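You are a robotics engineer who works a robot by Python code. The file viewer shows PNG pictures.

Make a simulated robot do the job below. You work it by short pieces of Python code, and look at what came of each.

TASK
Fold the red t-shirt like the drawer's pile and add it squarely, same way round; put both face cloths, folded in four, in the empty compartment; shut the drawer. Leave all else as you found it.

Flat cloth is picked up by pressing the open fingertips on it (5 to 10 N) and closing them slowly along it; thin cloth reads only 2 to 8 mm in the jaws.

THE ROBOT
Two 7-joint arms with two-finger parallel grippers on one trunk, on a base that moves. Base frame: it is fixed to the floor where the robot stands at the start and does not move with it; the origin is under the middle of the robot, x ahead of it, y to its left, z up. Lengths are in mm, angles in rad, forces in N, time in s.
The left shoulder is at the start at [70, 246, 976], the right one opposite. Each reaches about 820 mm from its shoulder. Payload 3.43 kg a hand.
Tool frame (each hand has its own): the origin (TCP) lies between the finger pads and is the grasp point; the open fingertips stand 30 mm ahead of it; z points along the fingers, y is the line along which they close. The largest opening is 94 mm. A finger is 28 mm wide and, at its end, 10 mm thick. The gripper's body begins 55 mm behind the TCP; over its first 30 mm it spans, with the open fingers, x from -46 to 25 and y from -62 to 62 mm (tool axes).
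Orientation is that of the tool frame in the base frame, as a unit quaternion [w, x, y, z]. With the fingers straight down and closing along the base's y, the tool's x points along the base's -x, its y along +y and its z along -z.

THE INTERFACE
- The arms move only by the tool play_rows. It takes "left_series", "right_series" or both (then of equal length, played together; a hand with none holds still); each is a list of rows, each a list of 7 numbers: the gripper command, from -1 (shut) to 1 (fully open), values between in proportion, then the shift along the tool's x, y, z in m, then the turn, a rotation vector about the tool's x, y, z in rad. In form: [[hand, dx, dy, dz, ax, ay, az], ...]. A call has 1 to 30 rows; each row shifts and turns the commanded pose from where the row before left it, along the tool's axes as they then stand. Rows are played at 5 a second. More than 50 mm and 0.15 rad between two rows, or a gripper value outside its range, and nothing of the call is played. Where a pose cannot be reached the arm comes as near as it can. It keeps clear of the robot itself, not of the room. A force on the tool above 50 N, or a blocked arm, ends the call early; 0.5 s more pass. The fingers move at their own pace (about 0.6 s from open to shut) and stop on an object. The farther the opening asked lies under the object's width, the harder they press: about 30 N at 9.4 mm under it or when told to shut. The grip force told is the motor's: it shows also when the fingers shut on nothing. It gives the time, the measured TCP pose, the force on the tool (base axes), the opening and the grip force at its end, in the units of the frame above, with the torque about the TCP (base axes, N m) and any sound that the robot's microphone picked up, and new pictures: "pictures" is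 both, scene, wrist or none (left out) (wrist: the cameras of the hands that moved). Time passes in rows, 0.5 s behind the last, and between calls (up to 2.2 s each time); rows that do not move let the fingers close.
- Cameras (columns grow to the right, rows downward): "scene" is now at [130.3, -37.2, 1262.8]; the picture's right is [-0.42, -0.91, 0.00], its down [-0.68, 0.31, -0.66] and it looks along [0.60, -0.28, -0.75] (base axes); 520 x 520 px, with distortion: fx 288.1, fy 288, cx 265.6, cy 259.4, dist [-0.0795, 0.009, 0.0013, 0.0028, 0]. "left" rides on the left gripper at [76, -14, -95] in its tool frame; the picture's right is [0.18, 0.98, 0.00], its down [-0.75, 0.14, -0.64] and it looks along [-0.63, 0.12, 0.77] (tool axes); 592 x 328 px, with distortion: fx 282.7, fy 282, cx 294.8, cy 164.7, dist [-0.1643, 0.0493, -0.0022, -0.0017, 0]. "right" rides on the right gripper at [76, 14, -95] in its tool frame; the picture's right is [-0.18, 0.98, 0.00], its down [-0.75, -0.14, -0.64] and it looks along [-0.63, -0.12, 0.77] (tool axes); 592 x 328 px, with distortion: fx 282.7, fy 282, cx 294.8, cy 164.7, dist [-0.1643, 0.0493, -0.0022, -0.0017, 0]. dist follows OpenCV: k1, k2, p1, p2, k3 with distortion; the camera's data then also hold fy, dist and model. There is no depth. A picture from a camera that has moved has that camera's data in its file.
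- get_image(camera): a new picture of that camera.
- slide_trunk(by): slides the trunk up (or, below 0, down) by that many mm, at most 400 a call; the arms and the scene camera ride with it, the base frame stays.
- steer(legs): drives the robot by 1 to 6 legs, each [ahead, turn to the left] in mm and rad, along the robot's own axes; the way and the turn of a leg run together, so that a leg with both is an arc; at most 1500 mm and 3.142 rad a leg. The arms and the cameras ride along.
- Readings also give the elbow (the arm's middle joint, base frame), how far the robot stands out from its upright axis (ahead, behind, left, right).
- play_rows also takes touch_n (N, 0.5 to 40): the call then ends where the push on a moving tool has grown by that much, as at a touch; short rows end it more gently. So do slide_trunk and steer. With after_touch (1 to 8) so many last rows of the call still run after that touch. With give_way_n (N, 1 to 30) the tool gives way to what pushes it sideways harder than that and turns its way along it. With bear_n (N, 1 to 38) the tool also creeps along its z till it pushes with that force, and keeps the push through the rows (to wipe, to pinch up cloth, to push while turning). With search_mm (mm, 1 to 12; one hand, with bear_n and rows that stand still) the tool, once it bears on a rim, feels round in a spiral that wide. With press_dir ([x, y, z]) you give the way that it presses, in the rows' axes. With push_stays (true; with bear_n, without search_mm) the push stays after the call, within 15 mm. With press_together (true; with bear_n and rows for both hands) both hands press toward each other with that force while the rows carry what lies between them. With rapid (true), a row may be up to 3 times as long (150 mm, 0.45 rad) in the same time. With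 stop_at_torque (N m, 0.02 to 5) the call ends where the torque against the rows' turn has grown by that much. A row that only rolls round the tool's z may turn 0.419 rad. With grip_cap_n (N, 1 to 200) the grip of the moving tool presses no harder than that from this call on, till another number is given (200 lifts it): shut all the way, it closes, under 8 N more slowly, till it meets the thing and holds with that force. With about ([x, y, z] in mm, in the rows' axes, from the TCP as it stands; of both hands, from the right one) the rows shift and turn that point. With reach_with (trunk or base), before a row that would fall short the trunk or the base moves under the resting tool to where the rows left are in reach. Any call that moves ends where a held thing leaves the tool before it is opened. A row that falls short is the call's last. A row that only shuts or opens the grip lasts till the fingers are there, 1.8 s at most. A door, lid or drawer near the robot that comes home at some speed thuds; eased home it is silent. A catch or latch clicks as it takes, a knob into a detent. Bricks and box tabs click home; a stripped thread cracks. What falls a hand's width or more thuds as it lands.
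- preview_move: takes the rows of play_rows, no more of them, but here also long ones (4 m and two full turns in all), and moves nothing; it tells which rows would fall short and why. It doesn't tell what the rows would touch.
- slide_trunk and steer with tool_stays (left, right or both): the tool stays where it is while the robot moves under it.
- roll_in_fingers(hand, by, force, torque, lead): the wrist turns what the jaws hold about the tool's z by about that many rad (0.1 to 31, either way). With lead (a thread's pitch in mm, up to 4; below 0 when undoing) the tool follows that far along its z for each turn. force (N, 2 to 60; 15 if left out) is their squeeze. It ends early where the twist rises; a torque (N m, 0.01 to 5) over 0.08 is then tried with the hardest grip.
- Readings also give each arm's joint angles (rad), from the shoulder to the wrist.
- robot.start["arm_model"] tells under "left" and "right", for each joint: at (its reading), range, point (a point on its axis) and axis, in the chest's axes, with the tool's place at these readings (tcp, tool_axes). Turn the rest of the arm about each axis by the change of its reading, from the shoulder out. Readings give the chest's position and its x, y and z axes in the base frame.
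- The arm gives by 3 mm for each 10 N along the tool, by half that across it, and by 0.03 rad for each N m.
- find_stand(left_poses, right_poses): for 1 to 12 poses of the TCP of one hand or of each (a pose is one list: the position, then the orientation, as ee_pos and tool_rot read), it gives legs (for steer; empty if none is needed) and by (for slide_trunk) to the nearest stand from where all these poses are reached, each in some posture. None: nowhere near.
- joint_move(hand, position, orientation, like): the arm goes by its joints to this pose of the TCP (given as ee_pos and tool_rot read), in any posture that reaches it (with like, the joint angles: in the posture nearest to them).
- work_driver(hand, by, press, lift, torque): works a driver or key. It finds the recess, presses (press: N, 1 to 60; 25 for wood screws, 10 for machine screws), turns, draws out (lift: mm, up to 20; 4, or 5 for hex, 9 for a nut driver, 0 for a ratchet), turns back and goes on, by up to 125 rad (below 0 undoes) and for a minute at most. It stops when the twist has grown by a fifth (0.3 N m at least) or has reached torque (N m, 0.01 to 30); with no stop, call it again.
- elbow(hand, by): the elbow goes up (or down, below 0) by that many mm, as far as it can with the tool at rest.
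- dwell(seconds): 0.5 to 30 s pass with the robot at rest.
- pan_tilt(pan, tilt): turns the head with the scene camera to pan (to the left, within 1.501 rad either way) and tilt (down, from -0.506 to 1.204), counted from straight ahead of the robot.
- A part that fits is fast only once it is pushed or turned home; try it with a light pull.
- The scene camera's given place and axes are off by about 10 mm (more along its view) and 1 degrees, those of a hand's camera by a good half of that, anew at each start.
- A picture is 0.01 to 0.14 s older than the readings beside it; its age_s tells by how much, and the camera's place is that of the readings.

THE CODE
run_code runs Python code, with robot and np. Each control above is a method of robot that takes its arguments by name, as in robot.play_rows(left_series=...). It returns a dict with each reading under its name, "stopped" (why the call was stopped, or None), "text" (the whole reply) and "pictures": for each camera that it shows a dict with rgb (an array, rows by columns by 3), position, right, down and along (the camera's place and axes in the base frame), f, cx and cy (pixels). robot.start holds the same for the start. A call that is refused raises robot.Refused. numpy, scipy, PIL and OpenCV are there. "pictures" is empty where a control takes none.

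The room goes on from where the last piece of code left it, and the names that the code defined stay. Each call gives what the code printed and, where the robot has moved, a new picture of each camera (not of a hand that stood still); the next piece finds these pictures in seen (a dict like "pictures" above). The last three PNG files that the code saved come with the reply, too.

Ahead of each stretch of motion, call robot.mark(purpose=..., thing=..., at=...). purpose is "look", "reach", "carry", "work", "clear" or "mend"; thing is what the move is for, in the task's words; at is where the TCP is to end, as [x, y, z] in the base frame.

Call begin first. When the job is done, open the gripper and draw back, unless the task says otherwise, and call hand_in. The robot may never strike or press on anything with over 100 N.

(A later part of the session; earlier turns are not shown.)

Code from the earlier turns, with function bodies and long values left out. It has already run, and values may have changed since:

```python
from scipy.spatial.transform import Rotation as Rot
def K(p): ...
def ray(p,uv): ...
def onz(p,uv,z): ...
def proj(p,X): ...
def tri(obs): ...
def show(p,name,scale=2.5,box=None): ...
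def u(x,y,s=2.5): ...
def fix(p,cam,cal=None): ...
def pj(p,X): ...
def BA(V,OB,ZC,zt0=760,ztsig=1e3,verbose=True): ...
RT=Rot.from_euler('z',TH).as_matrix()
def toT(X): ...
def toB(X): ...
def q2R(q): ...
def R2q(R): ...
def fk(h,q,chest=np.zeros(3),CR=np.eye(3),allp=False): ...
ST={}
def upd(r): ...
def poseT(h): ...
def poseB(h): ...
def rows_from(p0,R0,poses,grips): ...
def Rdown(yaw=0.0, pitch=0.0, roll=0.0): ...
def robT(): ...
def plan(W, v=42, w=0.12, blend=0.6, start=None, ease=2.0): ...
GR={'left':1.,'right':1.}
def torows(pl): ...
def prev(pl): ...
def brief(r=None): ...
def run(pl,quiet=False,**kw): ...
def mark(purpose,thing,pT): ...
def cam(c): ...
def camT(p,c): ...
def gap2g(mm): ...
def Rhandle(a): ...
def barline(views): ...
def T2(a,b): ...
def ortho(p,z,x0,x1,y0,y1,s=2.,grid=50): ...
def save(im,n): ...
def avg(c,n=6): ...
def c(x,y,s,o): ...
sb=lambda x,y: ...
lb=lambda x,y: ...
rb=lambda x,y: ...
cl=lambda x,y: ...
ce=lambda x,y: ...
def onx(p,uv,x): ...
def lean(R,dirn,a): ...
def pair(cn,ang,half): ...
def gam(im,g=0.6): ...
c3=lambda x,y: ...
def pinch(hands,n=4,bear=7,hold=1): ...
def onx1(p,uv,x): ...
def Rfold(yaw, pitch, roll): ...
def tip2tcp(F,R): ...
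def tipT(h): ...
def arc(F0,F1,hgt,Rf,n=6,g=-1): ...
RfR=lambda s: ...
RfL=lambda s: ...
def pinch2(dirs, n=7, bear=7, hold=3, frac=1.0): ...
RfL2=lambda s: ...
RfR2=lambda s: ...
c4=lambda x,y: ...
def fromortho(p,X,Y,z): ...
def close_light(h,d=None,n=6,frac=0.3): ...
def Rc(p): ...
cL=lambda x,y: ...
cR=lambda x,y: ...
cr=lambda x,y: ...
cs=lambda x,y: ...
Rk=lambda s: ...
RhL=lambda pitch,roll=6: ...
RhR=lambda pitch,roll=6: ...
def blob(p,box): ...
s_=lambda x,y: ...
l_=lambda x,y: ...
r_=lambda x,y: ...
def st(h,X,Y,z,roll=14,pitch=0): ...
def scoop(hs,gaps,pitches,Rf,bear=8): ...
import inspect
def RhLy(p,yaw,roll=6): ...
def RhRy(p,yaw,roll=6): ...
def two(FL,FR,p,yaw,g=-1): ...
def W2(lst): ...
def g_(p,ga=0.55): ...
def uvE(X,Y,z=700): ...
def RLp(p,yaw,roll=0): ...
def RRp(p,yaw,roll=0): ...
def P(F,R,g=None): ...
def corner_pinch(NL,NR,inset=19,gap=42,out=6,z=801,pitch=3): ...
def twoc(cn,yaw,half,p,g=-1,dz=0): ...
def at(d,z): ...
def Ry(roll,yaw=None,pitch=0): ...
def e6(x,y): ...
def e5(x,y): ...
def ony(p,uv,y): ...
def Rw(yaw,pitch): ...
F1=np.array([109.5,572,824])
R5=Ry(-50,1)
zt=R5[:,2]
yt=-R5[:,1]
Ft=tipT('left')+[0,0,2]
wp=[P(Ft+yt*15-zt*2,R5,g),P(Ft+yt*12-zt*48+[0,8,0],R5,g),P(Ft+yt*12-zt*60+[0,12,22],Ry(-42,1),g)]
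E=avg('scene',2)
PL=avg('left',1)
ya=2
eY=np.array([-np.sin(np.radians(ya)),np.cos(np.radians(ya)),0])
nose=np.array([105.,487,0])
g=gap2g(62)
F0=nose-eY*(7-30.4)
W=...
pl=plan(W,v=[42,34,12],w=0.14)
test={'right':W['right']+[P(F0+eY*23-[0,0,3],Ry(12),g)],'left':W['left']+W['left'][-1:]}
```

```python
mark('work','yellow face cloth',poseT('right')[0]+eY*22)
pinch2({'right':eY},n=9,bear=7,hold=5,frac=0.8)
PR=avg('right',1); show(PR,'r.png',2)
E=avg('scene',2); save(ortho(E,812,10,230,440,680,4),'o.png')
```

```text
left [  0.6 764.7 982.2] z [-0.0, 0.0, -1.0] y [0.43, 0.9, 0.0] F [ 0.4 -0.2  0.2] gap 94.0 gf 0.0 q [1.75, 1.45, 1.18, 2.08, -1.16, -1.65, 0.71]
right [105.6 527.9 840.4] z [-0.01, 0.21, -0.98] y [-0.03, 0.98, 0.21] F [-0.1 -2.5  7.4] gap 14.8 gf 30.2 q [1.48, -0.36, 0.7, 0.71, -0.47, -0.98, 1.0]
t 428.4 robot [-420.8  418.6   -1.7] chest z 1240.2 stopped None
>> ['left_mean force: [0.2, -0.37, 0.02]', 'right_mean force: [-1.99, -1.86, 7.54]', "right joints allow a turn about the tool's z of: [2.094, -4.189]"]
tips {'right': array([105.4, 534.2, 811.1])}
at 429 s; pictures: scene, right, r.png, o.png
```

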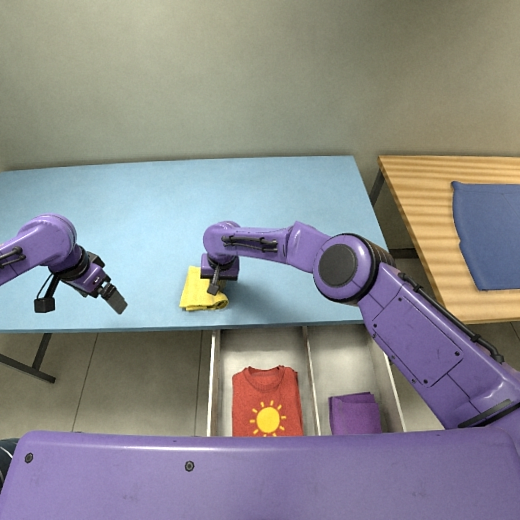

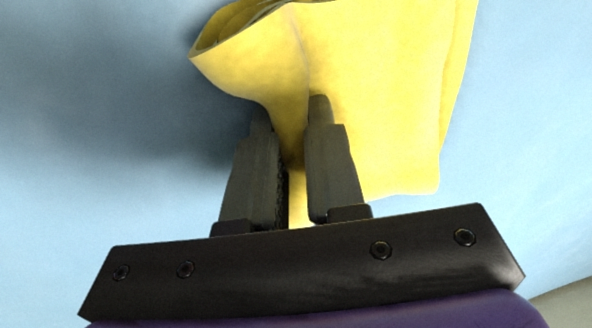

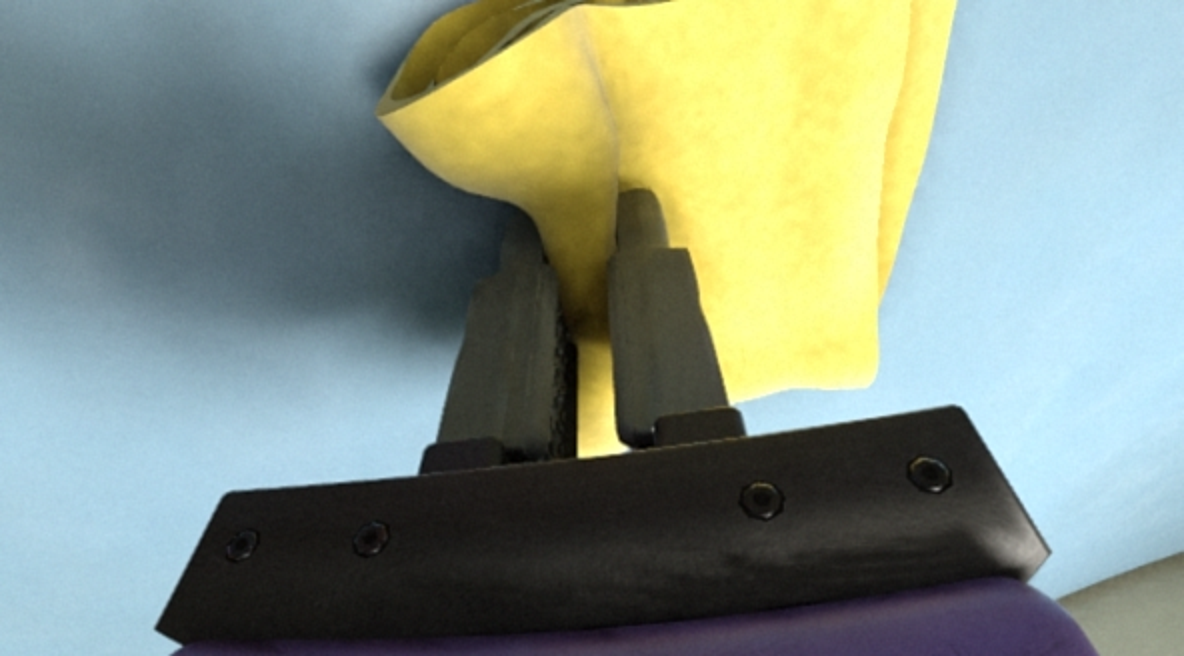

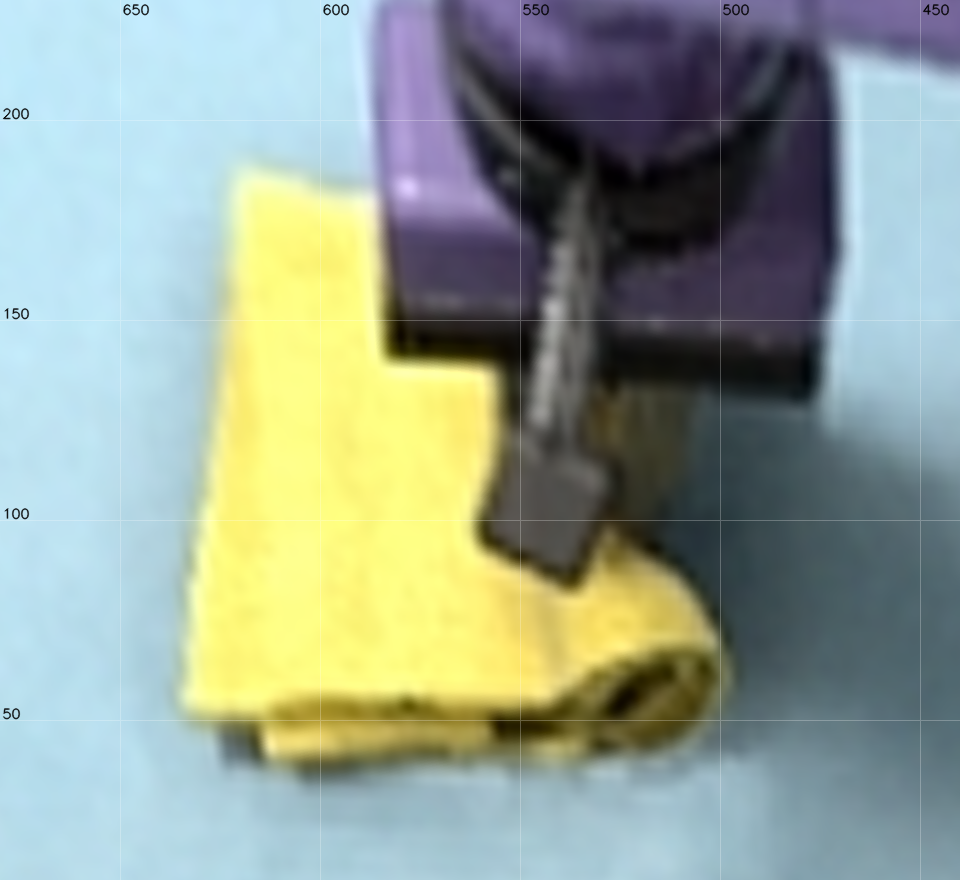

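```python
F=tipT('right')
W={'right':[P(F+[0,4,35],Ry(12)),P([85,515,935],Ry(10,8)),P([20,370,938],Ry(8,40)),P([-85,225,925],Ry(10,75)),P([-170,180,850],Ry(16,88)),P([-208,177,792],Rw(90,-20))]}
pl=plan(W,v=[14,26,36,36,30,24])
if prev(pl):
    mark('carry','yellow face cloth',W['right'][-1][0]); run(pl)
    PR=avg('right',1); show(PR,'r.png',2)
    E=avg('scene',2); show(E,'e.png',5,(280,290,440,450))
```

```text
25 rows: every row is in reach
left [  1.2 764.9 981.8] z [-0.01, 0.0, -1.0] y [0.43, 0.9, -0.0] F [-0.   0.1  0. ] gap 94.0 gf 0.1 q [1.75, 1.44, 1.17, 2.07, -1.16, -1.65, 0.71]
right [-198.2  178.1  818.4] z [-0.34, 0.0, -0.94] y [-0.94, -0.0, 0.34] F [-0.2  0.7 -0.1] gap 12.4 gf 24.6 q [1.79, 0.75, 0.41, 2.22, -1.44, -0.88, -0.1]
t 434.3 robot [-420.8  418.6   -1.7] chest z 1240.9 stopped None
>> ["right joints allow a turn about the tool's z of: [5.411, -2.793]"]
at 434 s; pictures: scene, right, r.png, e.png
```

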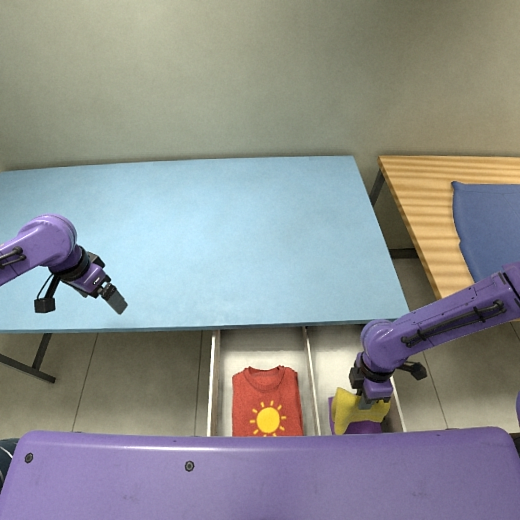

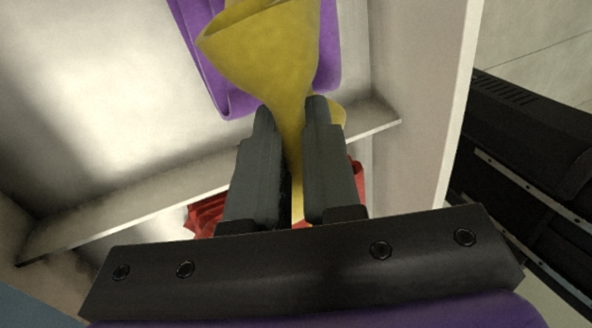

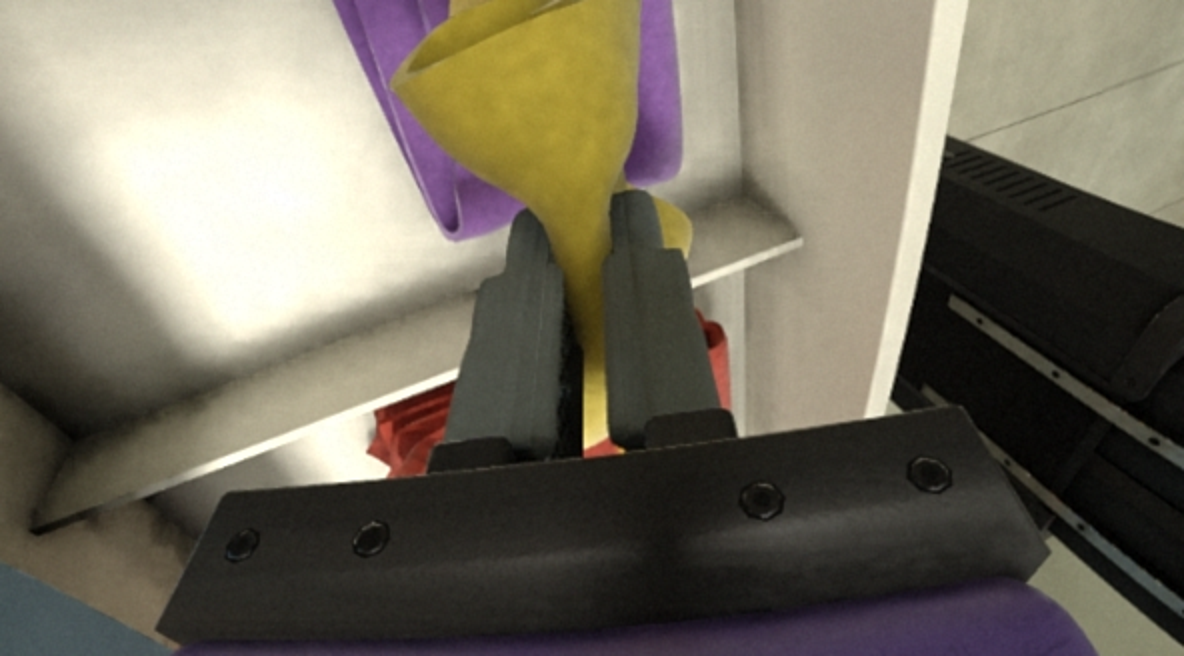

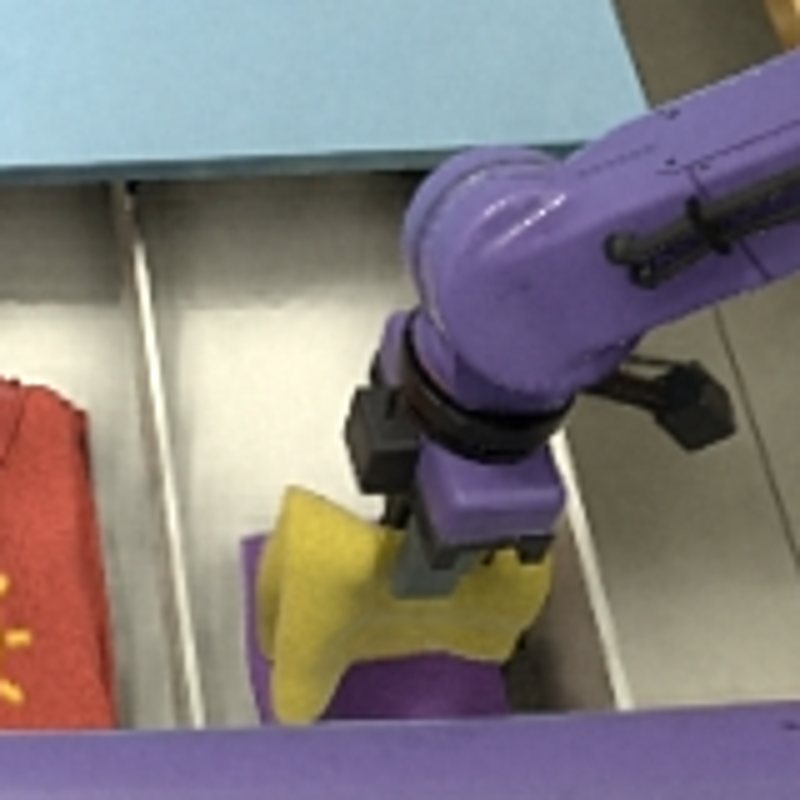

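```python
W={'right':[P([-198,177,765],Rw(90,-22)),P([-165,177,745],Rw(90,-22)),P([-130,177,722],Rw(90,-15)),P([-93,177,691],Rw(90,0)),P([-65,177,670],Rw(90,14)),P([-55,177,665],Rw(90,20))]}
pl=plan(W,v=[14,16,18,18,14,10],w=0.1)
if prev(pl):
    mark('carry','yellow face cloth',W['right'][-1][0]); run(pl)
    PR=avg('right',1); show(PR,'r.png',2)
    E=avg('scene',2); save(ortho(E,655,-280,20,40,320,3),'o.png')
```

```text
15 rows: every row is in reach
left [  1.  765.  981.9] z [-0.01, 0.0, -1.0] y [0.43, 0.9, -0.0] F [0.2 0.1 0.5] gap 94.0 gf 0.0 q [1.75, 1.45, 1.18, 2.08, -1.16, -1.65, 0.71]
right [-66.  176.5 693.4] z [0.33, -0.0, -0.94] y [-0.94, -0.0, -0.33] F [-0.5 -0.8  2.7] gap 12.2 gf 23.7 q [1.26, 0.72, 0.7, 1.8, -2.62, -0.86, 0.61]
t 437.7 robot [-420.8  418.6   -1.7] chest z 1240.2 stopped None
>> ["right joints allow a turn about the tool's z of: [3.491, -4.538]"]
at 438 s; pictures: scene, right, r.png, o.png
```

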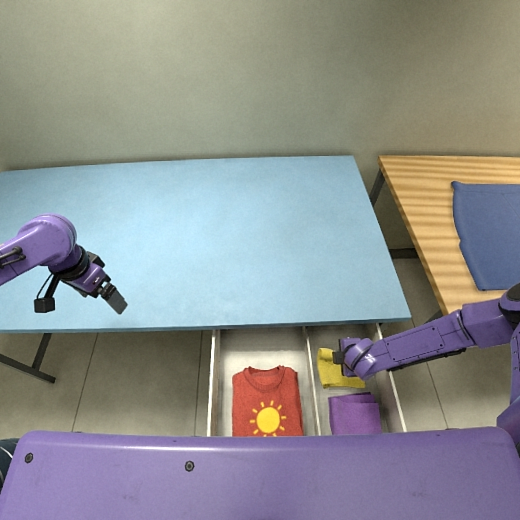

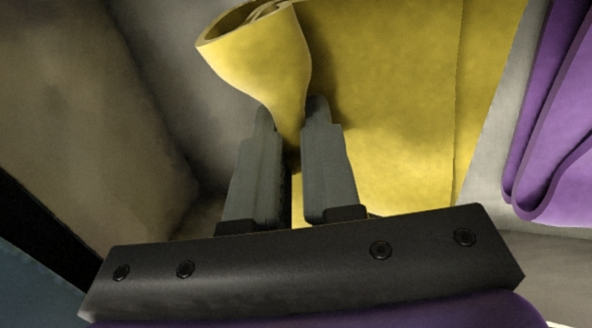

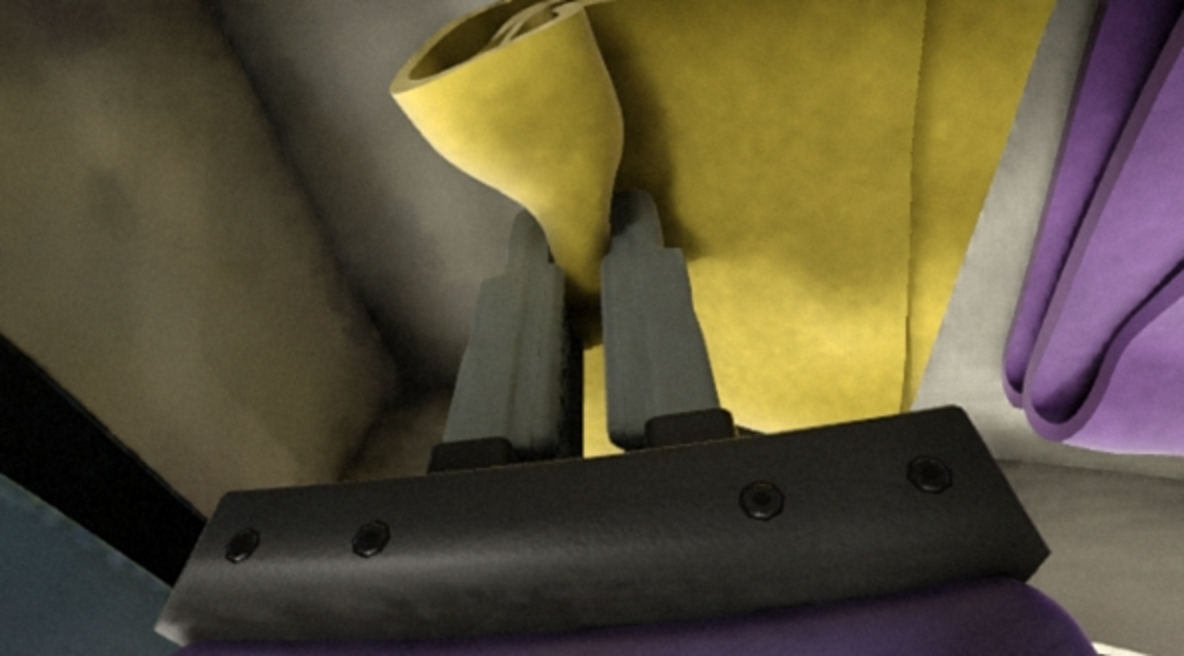

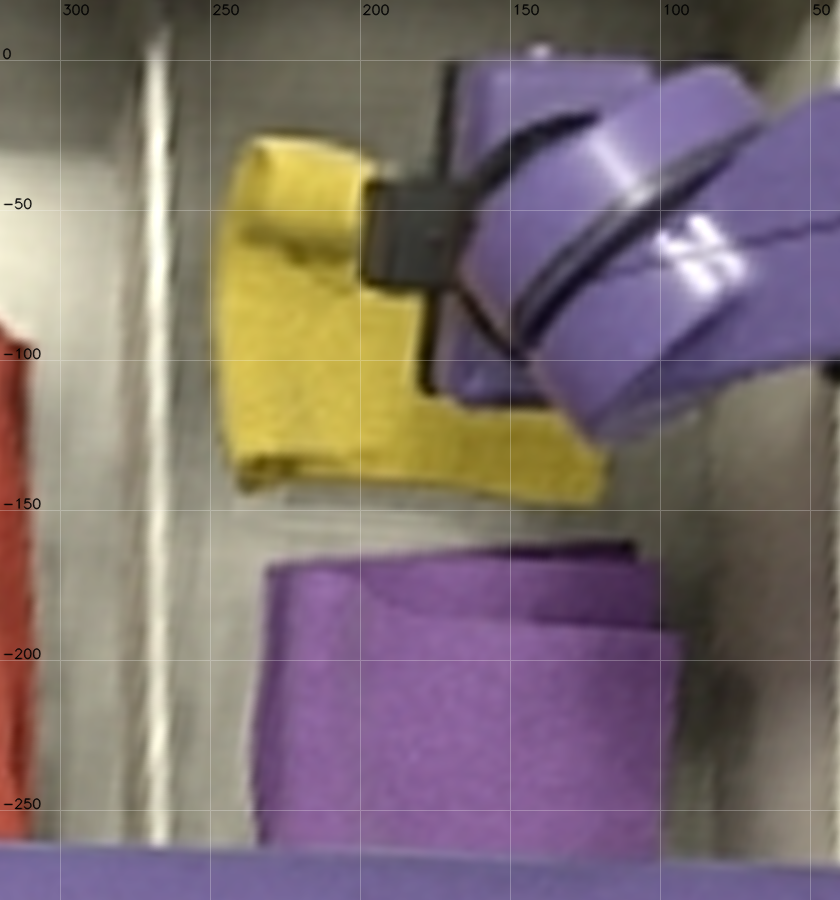

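```python
g=gap2g(50)
W={'right':[P([-44,177,673],Rw(90,23),g),P([-44,177,705],Rw(90,24),g),P([-70,177,755],Rw(90,22),g)]}
pl=plan(W,v=[3.5,12,18],blend=0.35,ease=1)
if prev(pl):
    mark('clear','yellow face cloth',W['right'][-1][0]); run(pl)
    PR=avg('right',2); show(gam(PR['rgb'],0.8),'r.png',2)
    E=avg('scene',2); save(ortho(E,655,-280,20,40,320,3),'o.png')
```

```text
11 rows: every row is in reach
left [  1.2 764.8 981.9] z [-0.01, 0.0, -1.0] y [0.43, 0.9, -0.0] F [-0.1  0.3  0.7] gap 94.0 gf 0.0 q [1.76, 1.45, 1.18, 2.08, -1.16, -1.65, 0.71]
right [-81.6 177.4 781.8] z [0.38, -0.0, -0.92] y [-0.92, -0.0, -0.38] F [ 0.7 -1.1  0.4] gap 50.4 gf 0.1 q [1.45, 0.93, 0.67, 2.15, -2.56, -1.06, 0.57]
t 440.4 robot [-420.8  418.6   -1.7] chest z 1239.7 stopped None
>> ["right joints allow a turn about the tool's z of: [2.793, -4.712]"]
at 440 s; pictures: scene, right, r.png, o.png
```

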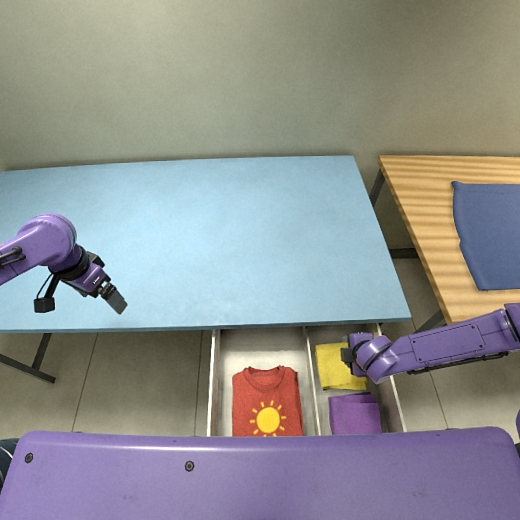

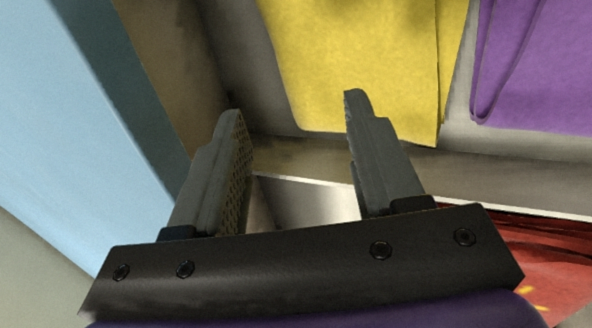

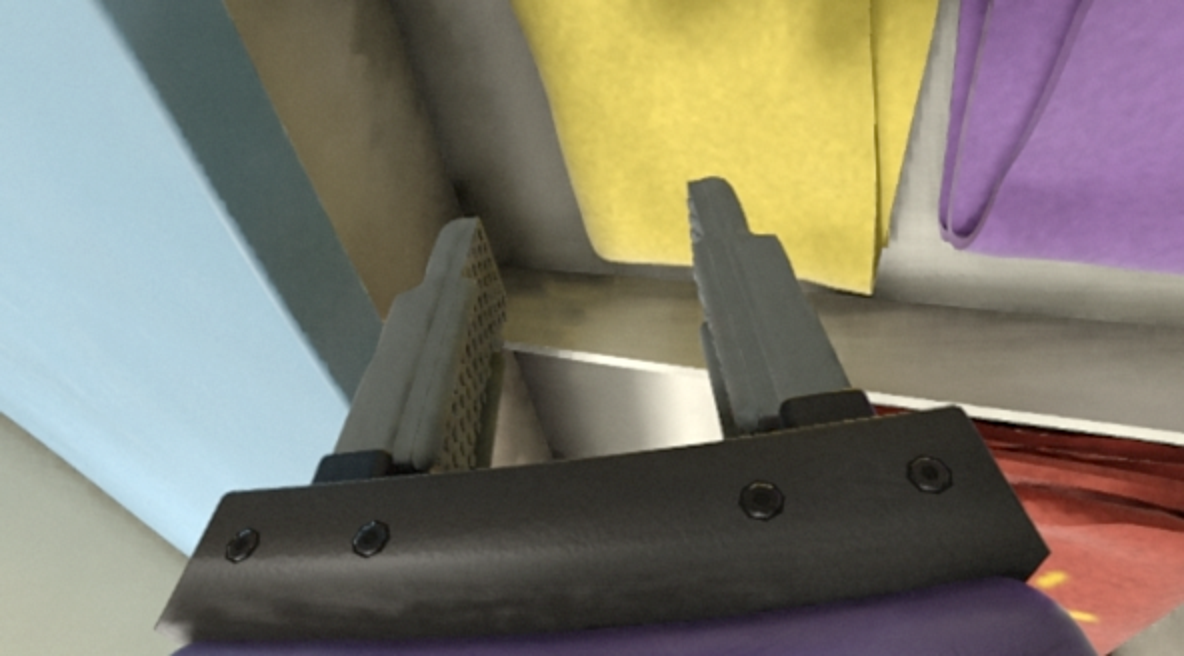

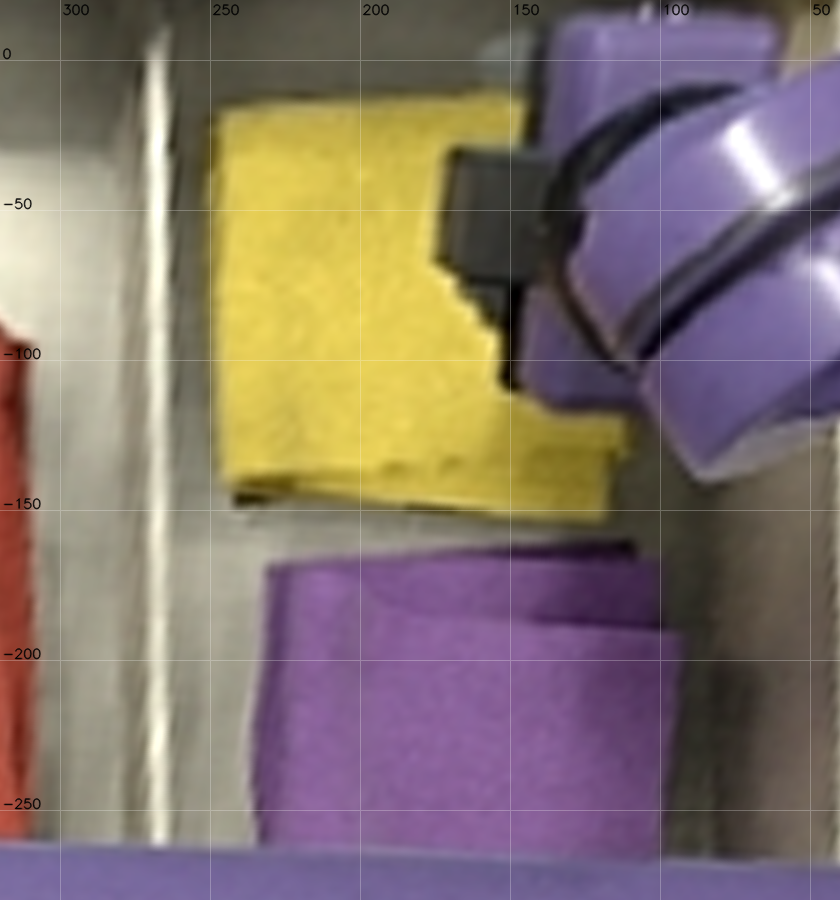

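```python
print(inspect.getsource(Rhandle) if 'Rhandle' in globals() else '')
Rh=Rhandle(np.radians(28)); print(Rh.round(2)); print(poseT('right')[1].round(2))
print(Rot.from_matrix(poseT('right')[1].T@Rh).as_rotvec())
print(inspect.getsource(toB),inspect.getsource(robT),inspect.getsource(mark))
def poseB(p,R):
    q=Rot.from_matrix(RT@R).as_quat(); return list(map(float,toB(np.array(p,float))))+[float(q[3]),float(q[0]),float(q[1]),float(q[2])]
r=robot.find_stand(right_poses=[poseB([-450,309.5,727],Rh),poseB([-411,309.5,706.5],Rh),poseB([-230,309.5,706.5],Rh),poseB([-40,309.5,706.5],Rh)]); print(r['text'])
print(ST['stands out'],ST['trunk travel left (down, up)'])
```

```text
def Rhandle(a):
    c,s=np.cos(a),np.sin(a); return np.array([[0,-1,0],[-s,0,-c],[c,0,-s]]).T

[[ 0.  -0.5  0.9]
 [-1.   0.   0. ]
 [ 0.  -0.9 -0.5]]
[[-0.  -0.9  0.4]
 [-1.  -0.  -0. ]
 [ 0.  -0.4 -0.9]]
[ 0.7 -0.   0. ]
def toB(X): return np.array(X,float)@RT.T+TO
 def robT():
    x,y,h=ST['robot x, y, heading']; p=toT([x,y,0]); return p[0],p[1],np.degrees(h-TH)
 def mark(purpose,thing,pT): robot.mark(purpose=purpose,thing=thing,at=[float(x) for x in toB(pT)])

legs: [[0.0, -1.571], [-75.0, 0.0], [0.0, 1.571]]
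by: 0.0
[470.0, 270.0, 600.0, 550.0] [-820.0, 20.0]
at 440 s; pictures: scene
```

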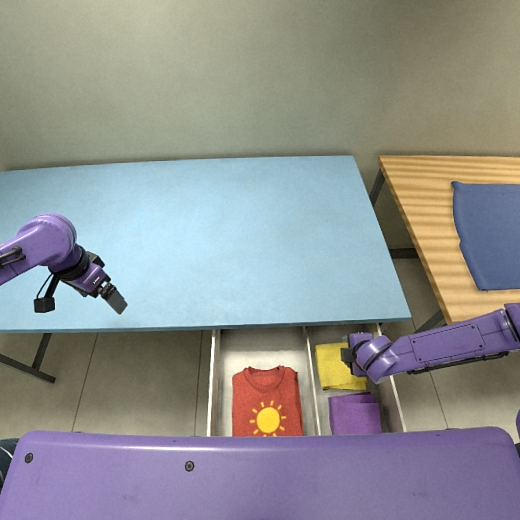

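```python
W={'right':[P([-85,200,830],Rw(90,28),g),P([-75,250,868],Rw(90,38),g)]}
pl=plan(W,v=28)
if prev(pl):
    mark('reach','drawer',[-450,309.5,727]); run(pl,quiet=True)
    r=upd(robot.steer(legs=[[-260,0]])); brief(r)
    if not r['stopped']:
        r=upd(robot.slide_trunk(by=-60)); brief(r)
    E=avg('scene',3); show(E,'e.png',2); PR=avg('right',2); show(PR,'r.png',2); PL=avg('left',2); show(PL,'l.png',2)
```

```text
8 rows: every row is in reach
left [-257.5  773.3  982.4] z [-0.0, 0.0, -1.0] y [0.43, 0.9, 0.0] F [-0.   0.3 -0.3] gap 94.0 gf 0.0 q [1.75, 1.45, 1.18, 2.08, -1.16, -1.65, 0.71]
right [-350.3  257.5  892.5] z [0.61, -0.0, -0.79] y [-0.79, 0.0, -0.61] F [ 0.1 -1.2  0.7] gap 50.4 gf 0.0 q [1.44, 0.88, 0.82, 2.48, -2.51, -1.64, 0.91]
t 444.8 robot [-679.4  425.5   -1.4] chest z 1239.9 stopped None
left [-256.2  773.5  922.3] z [-0.0, 0.0, -1.0] y [0.43, 0.9, 0.0] F [-0.6  0.1  0.6] gap 94.0 gf 0.1 q [1.78, 1.44, 1.15, 2.08, -1.16, -1.65, 0.71]
right [-348.9  257.5  832.8] z [0.61, -0.0, -0.79] y [-0.79, 0.0, -0.61] F [ 0.4 -1.1  1. ] gap 50.4 gf 0.0 q [1.44, 0.88, 0.82, 2.48, -2.51, -1.64, 0.9]
t 446.2 robot [-679.4  425.5   -1.4] chest z 1179.5 stopped None
at 446 s; pictures: scene, right, left, e.png, r.png, l.png
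```

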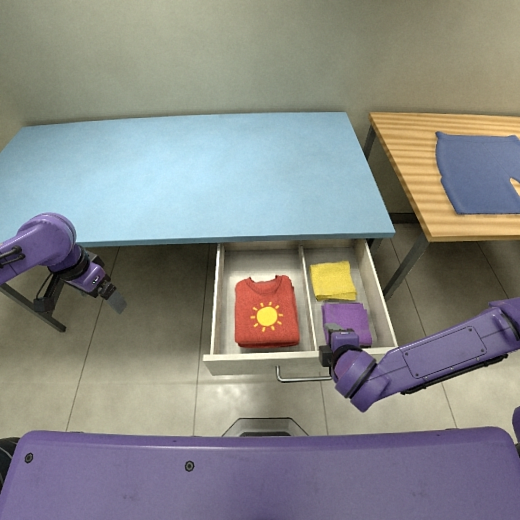

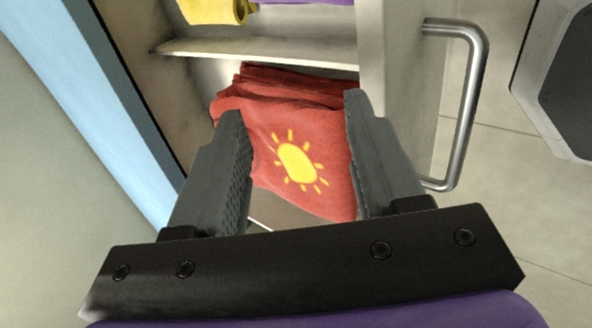

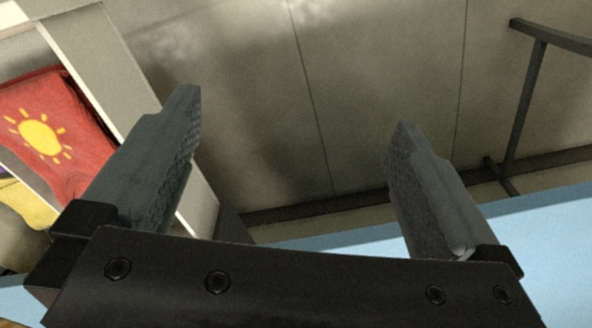

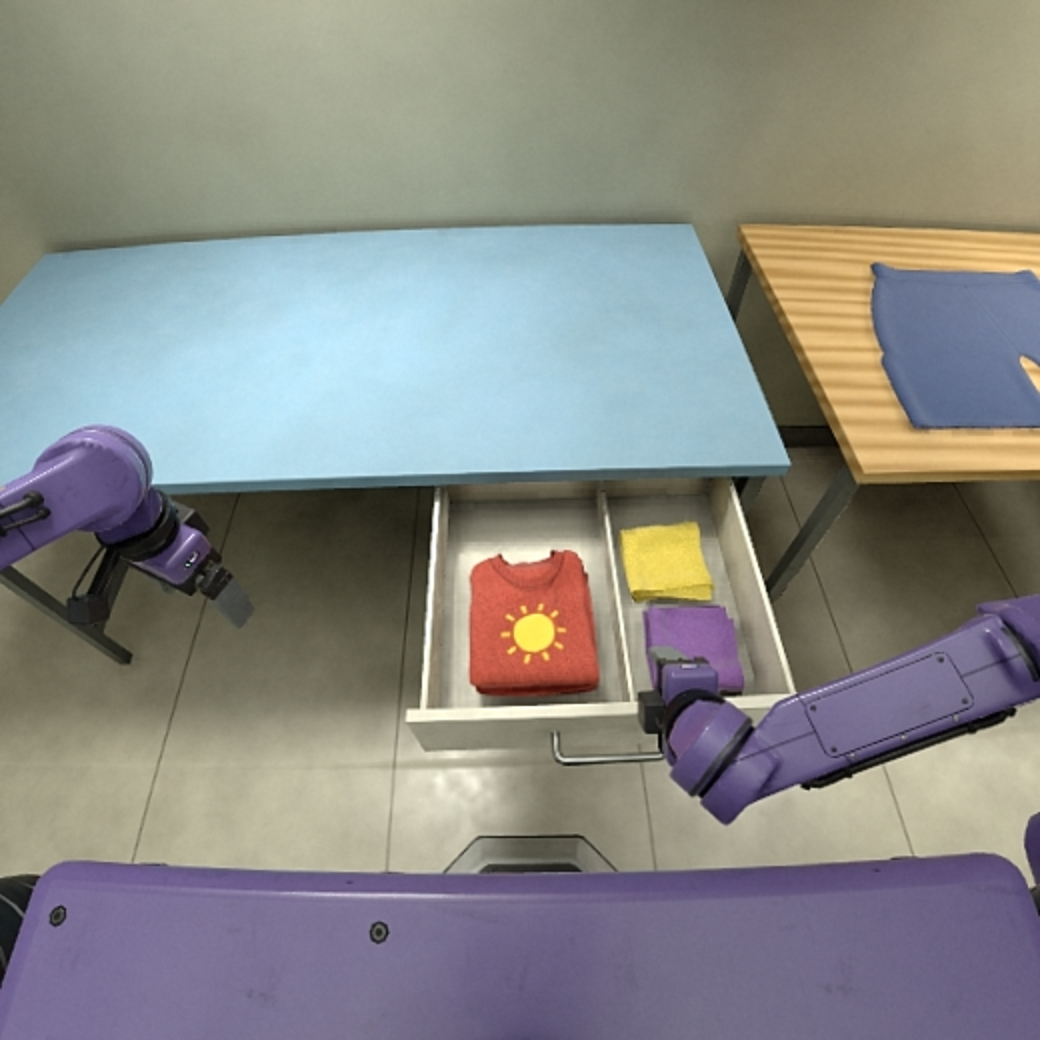

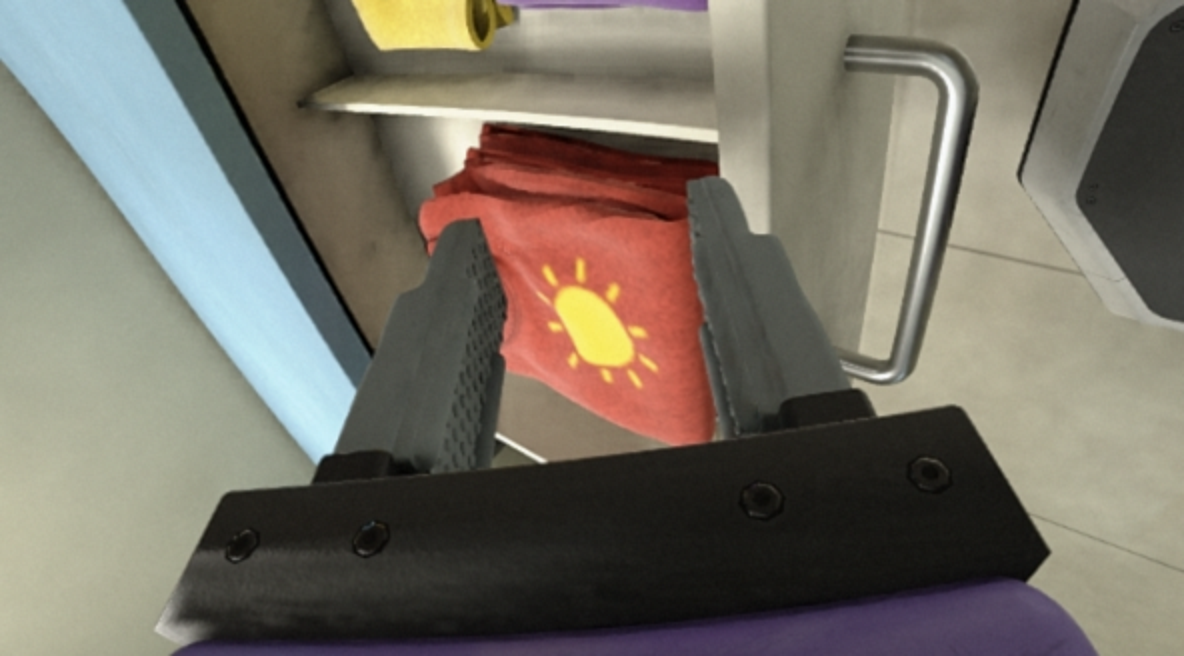

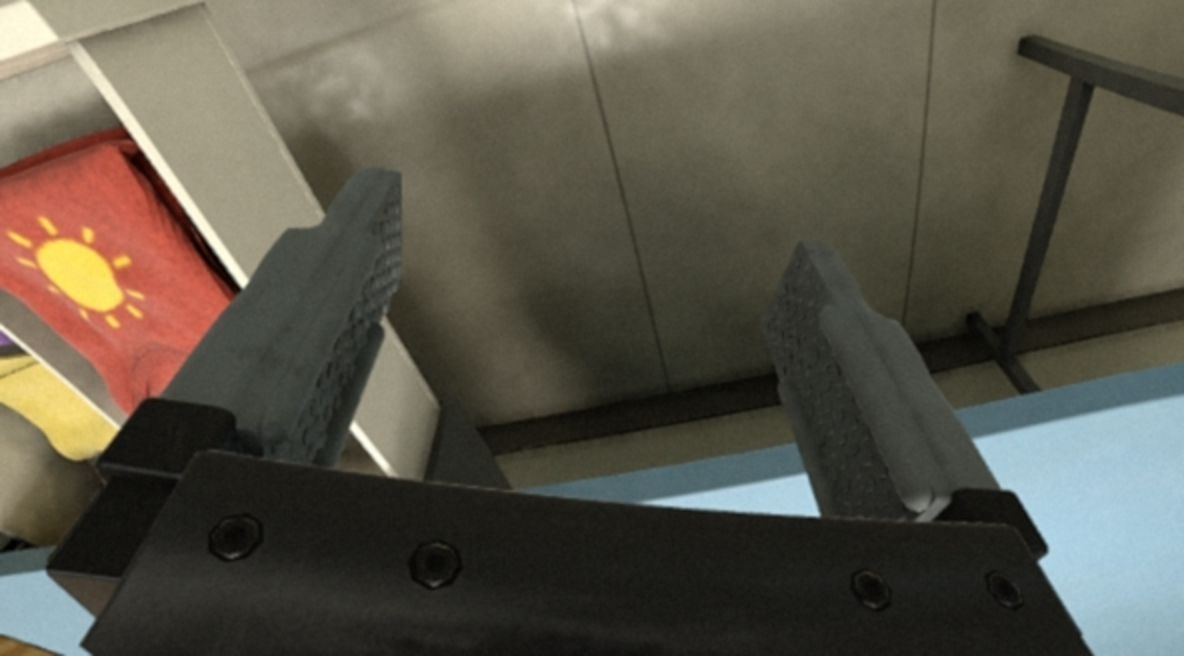

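```python
show(E,'e.png',5,(195,230,405,395))
print(tri([(E,np.array([558,760])/2),(PR,np.array([897,372])/2)]))
print(onz(PR,np.array([958,100])/2,702),onz(PR,np.array([930,240])/2,702),onz(PR,np.array([905,360])/2,702),onz(E,np.array([610,759])/2,702))
HB=np.array([-402.,309.5,702])
a=np.radians(28); Rh=Rhandle(a); zt=Rh[:,2]
G=HB+[-9,0,4.5]
W={'right':[P([-385,285,800],Rw(90,38),g),P([-420,303,762],Rw(90,48),g),(G-zt*42,Rh,g),(G,Rh,g)]}
pl=plan(W,v=[26,24,20,14]); print(prev(pl))
print(prev(plan({'right':W['right']+[(G+[372,0,0],Rh,-1),(G+[300,0,40],Rh,1)]})))
```

```text
(array([-395.6,  377.4,  700. ]), [array([0. , 0.3]), array([-0.8, -0.1])])
[-398.6  252.9  702. ] [-398.   305.3  702. ] [-398.7  366.8  702. ] [-396.8  311.8  702. ]
13 rows: every row is in reach
True
19 rows: every row is in reach
True
at 446 s; pictures: scene, e.png
```

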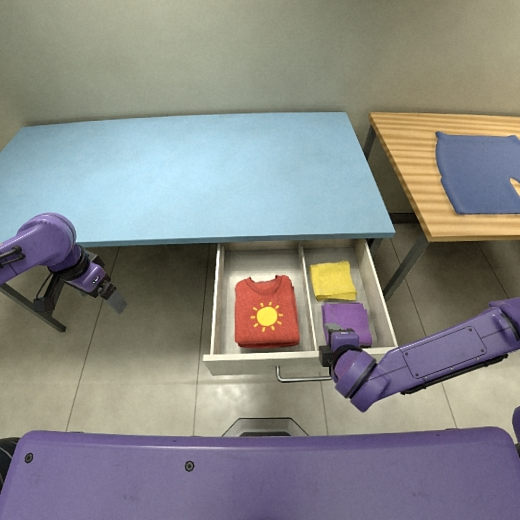

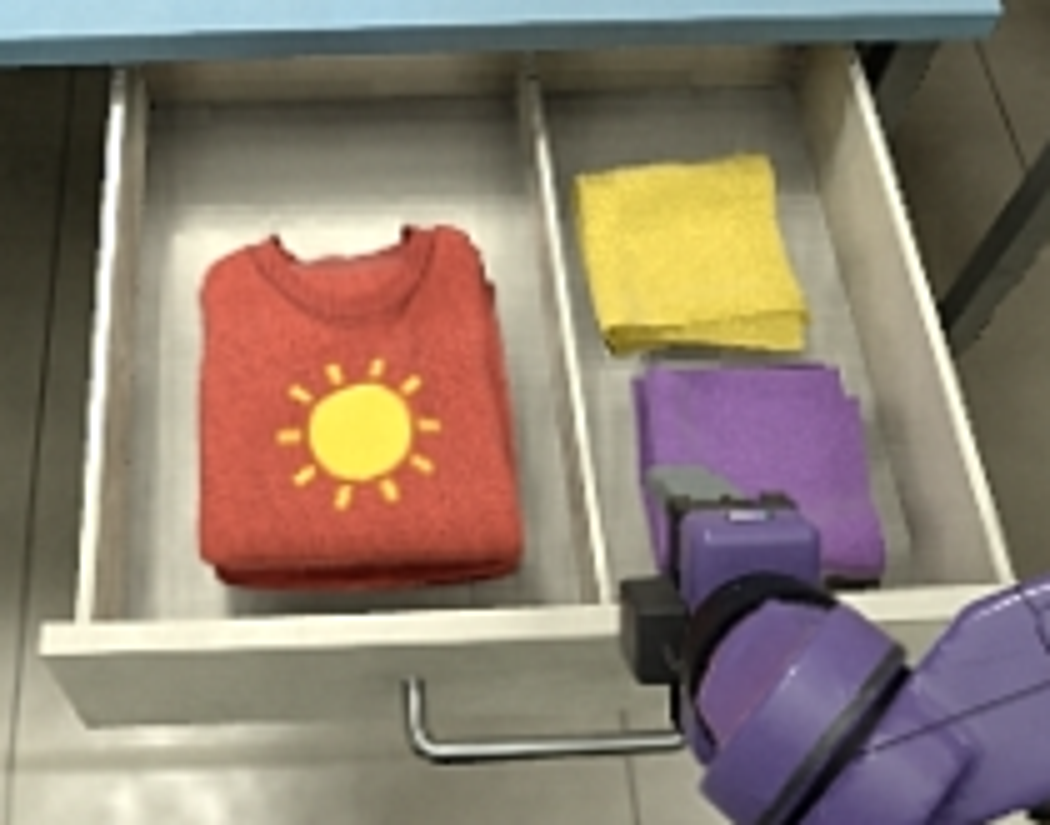

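```python
HB=np.array([-398.,309.5,701.5]); G=HB+[-10,0,5]; g2=gap2g(36)
W={'right':[P([-385,285,802],Rw(90,38),gap2g(44)),P([-420,303,762],Rw(90,48),g2),(G-zt*42,Rh,g2),(G,Rh,g2)]}
pl=plan(W,v=[26,24,20,13])
if prev(pl):
    mark('reach','drawer',G); run(pl)
    PR=avg('right',2); show(PR,'r.png',2)
    E=avg('scene',3); show(E,'e.png',5,(195,230,405,395))
```

```text
13 rows: every row is in reach
left [-256.1  773.6  921.9] z [-0.01, 0.0, -1.0] y [0.43, 0.9, -0.0] F [-0.3 -0.   0.1] gap 94.0 gf 0.0 q [1.78, 1.44, 1.15, 2.07, -1.16, -1.65, 0.71]
right [-408.7  308.9  705.5] z [0.88, -0.0, -0.47] y [-0.47, -0.0, -0.88] F [ 0.  -0.4  1. ] gap 35.4 gf 0.1 q [1.0, 0.22, 0.55, 1.92, -2.53, -2.35, 1.81]
t 449.2 robot [-679.4  425.5   -1.4] chest z 1180.0 stopped None
>> ["right joints allow a turn about the tool's z of: [1.396, -2.269]"]
at 449 s; pictures: scene, right, r.png, e.png
```

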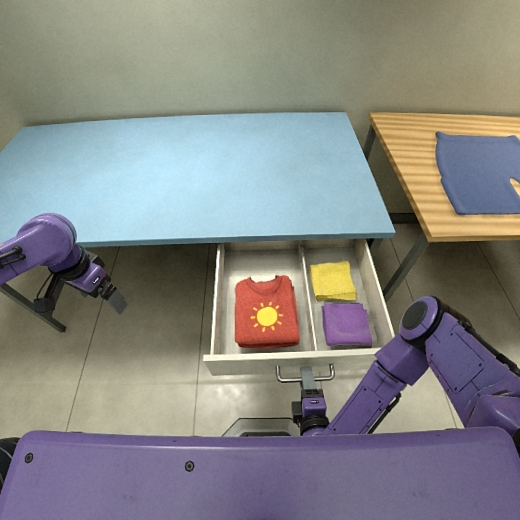

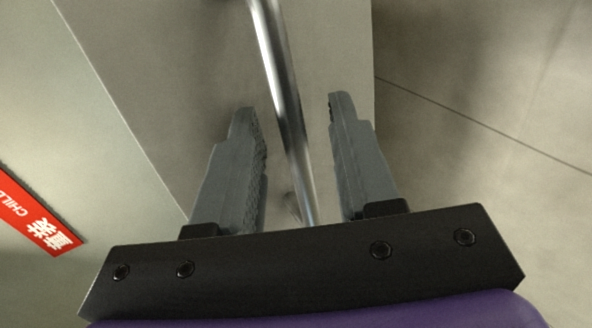

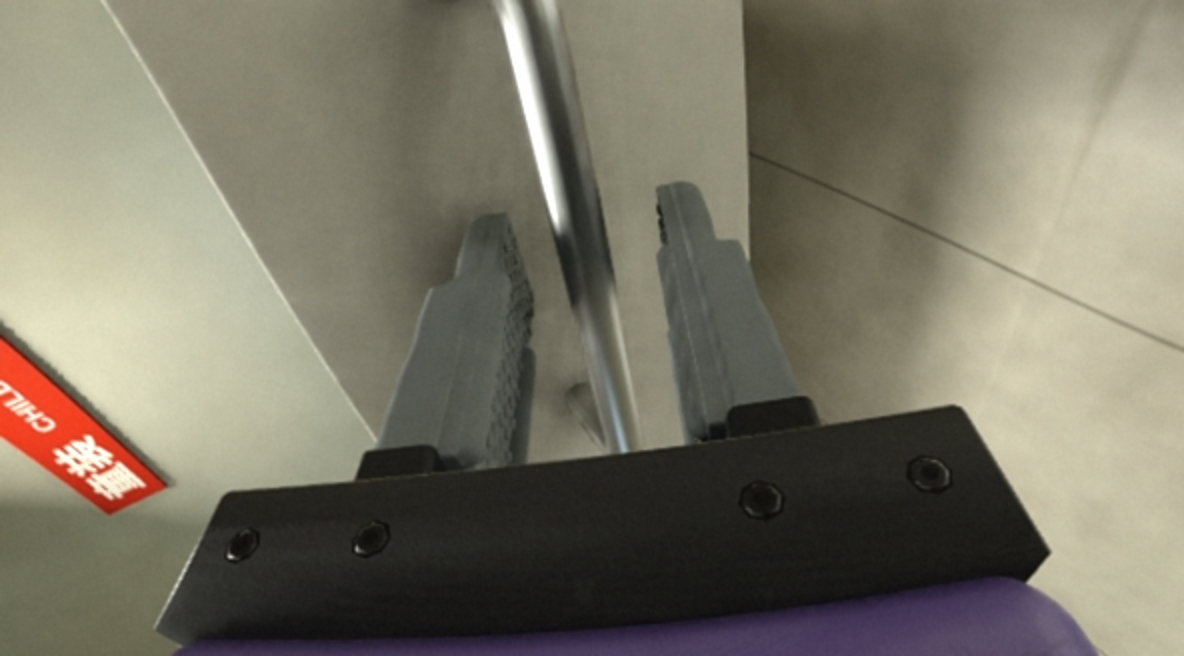

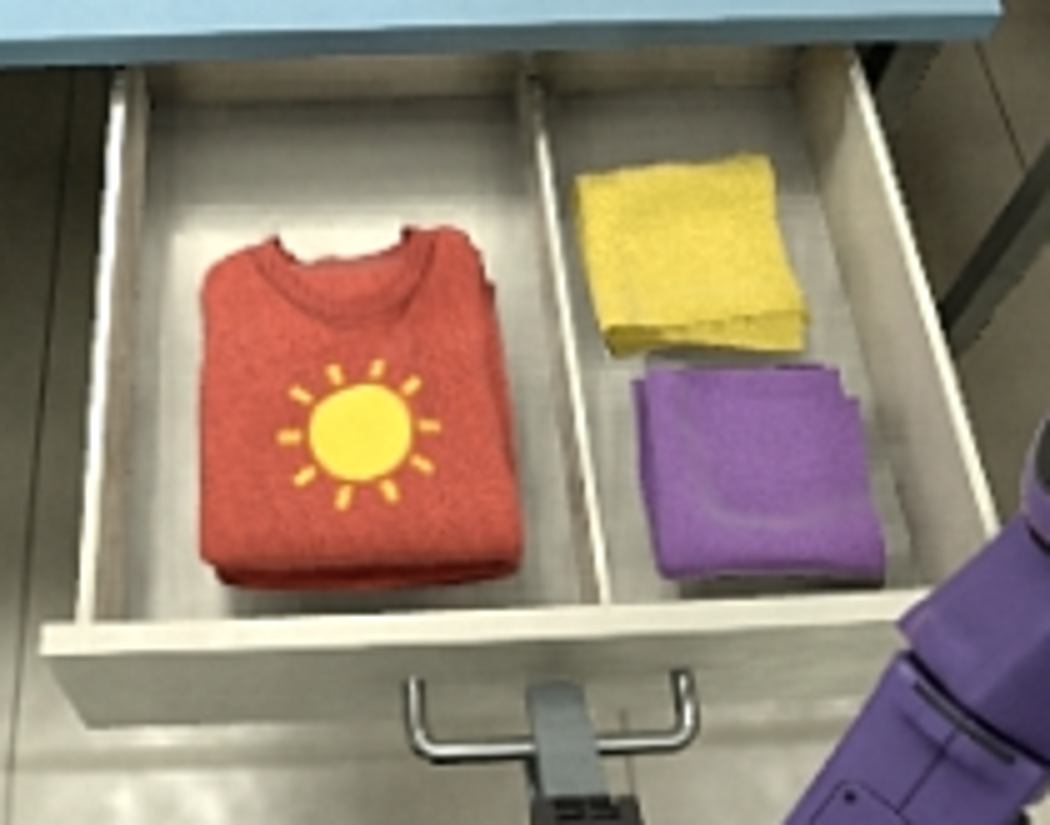

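```python
mark('work','drawer',G+[366,0,0])
r=upd(robot.play_rows(right_series=[[-1,0,0,0,0,0,0]])); GR['right']=-1; brief(r)
p0,R0=poseT('right')
pl=plan({'right':[(p0+[345,0,0],R0,-1)]},v=20,ease=4)
r=run(pl,give_way_n=8)
E=avg('scene',2); show(E,'e.png',4,(170,170,430,370))
```

```text
left [-256.2  773.6  921.8] z [-0.01, 0.0, -1.0] y [0.43, 0.9, -0.0] F [-0.3  0.3  0.2] gap 94.0 gf 0.1 q [1.78, 1.44, 1.15, 2.07, -1.16, -1.65, 0.71]
right [-408.5  309.3  706.1] z [0.88, -0.0, -0.47] y [-0.47, -0.0, -0.88] F [ 0.1 -0.8  3.2] gap 11.7 gf 30.2 q [1.0, 0.22, 0.55, 1.92, -2.53, -2.35, 1.81]
t 449.7 robot [-679.4  425.5   -1.4] chest z 1180.0 stopped None
>> ['left_mean force: [-0.1, 0.29, 0.2]', 'right_mean force: [-0.28, -0.52, 2.54]', "right joints allow a turn about the tool's z of: [1.396, -2.269]"]
left [-257.5  773.3  922.7] z [-0.0, 0.0, -1.0] y [0.43, 0.9, 0.0] F [0.2 0.4 0.4] gap 94.0 gf 0.0 q [1.78, 1.44, 1.15, 2.07, -1.16, -1.65, 0.71]
right [-70.8 309.7 706.3] z [0.88, 0.0, -0.48] y [-0.48, -0.0, -0.88] F [-12.6  -2.9   1.2] gap 11.8 gf 30.2 q [1.38, -0.07, 0.35, 1.15, -2.67, -1.03, 1.4]
t 454.5 robot [-679.4  425.5   -1.4] chest z 1179.9 stopped None
>> ["right joints allow a turn about the tool's z of: [1.745, -4.712]"]
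at 455 s; pictures: scene, right, e.png
```

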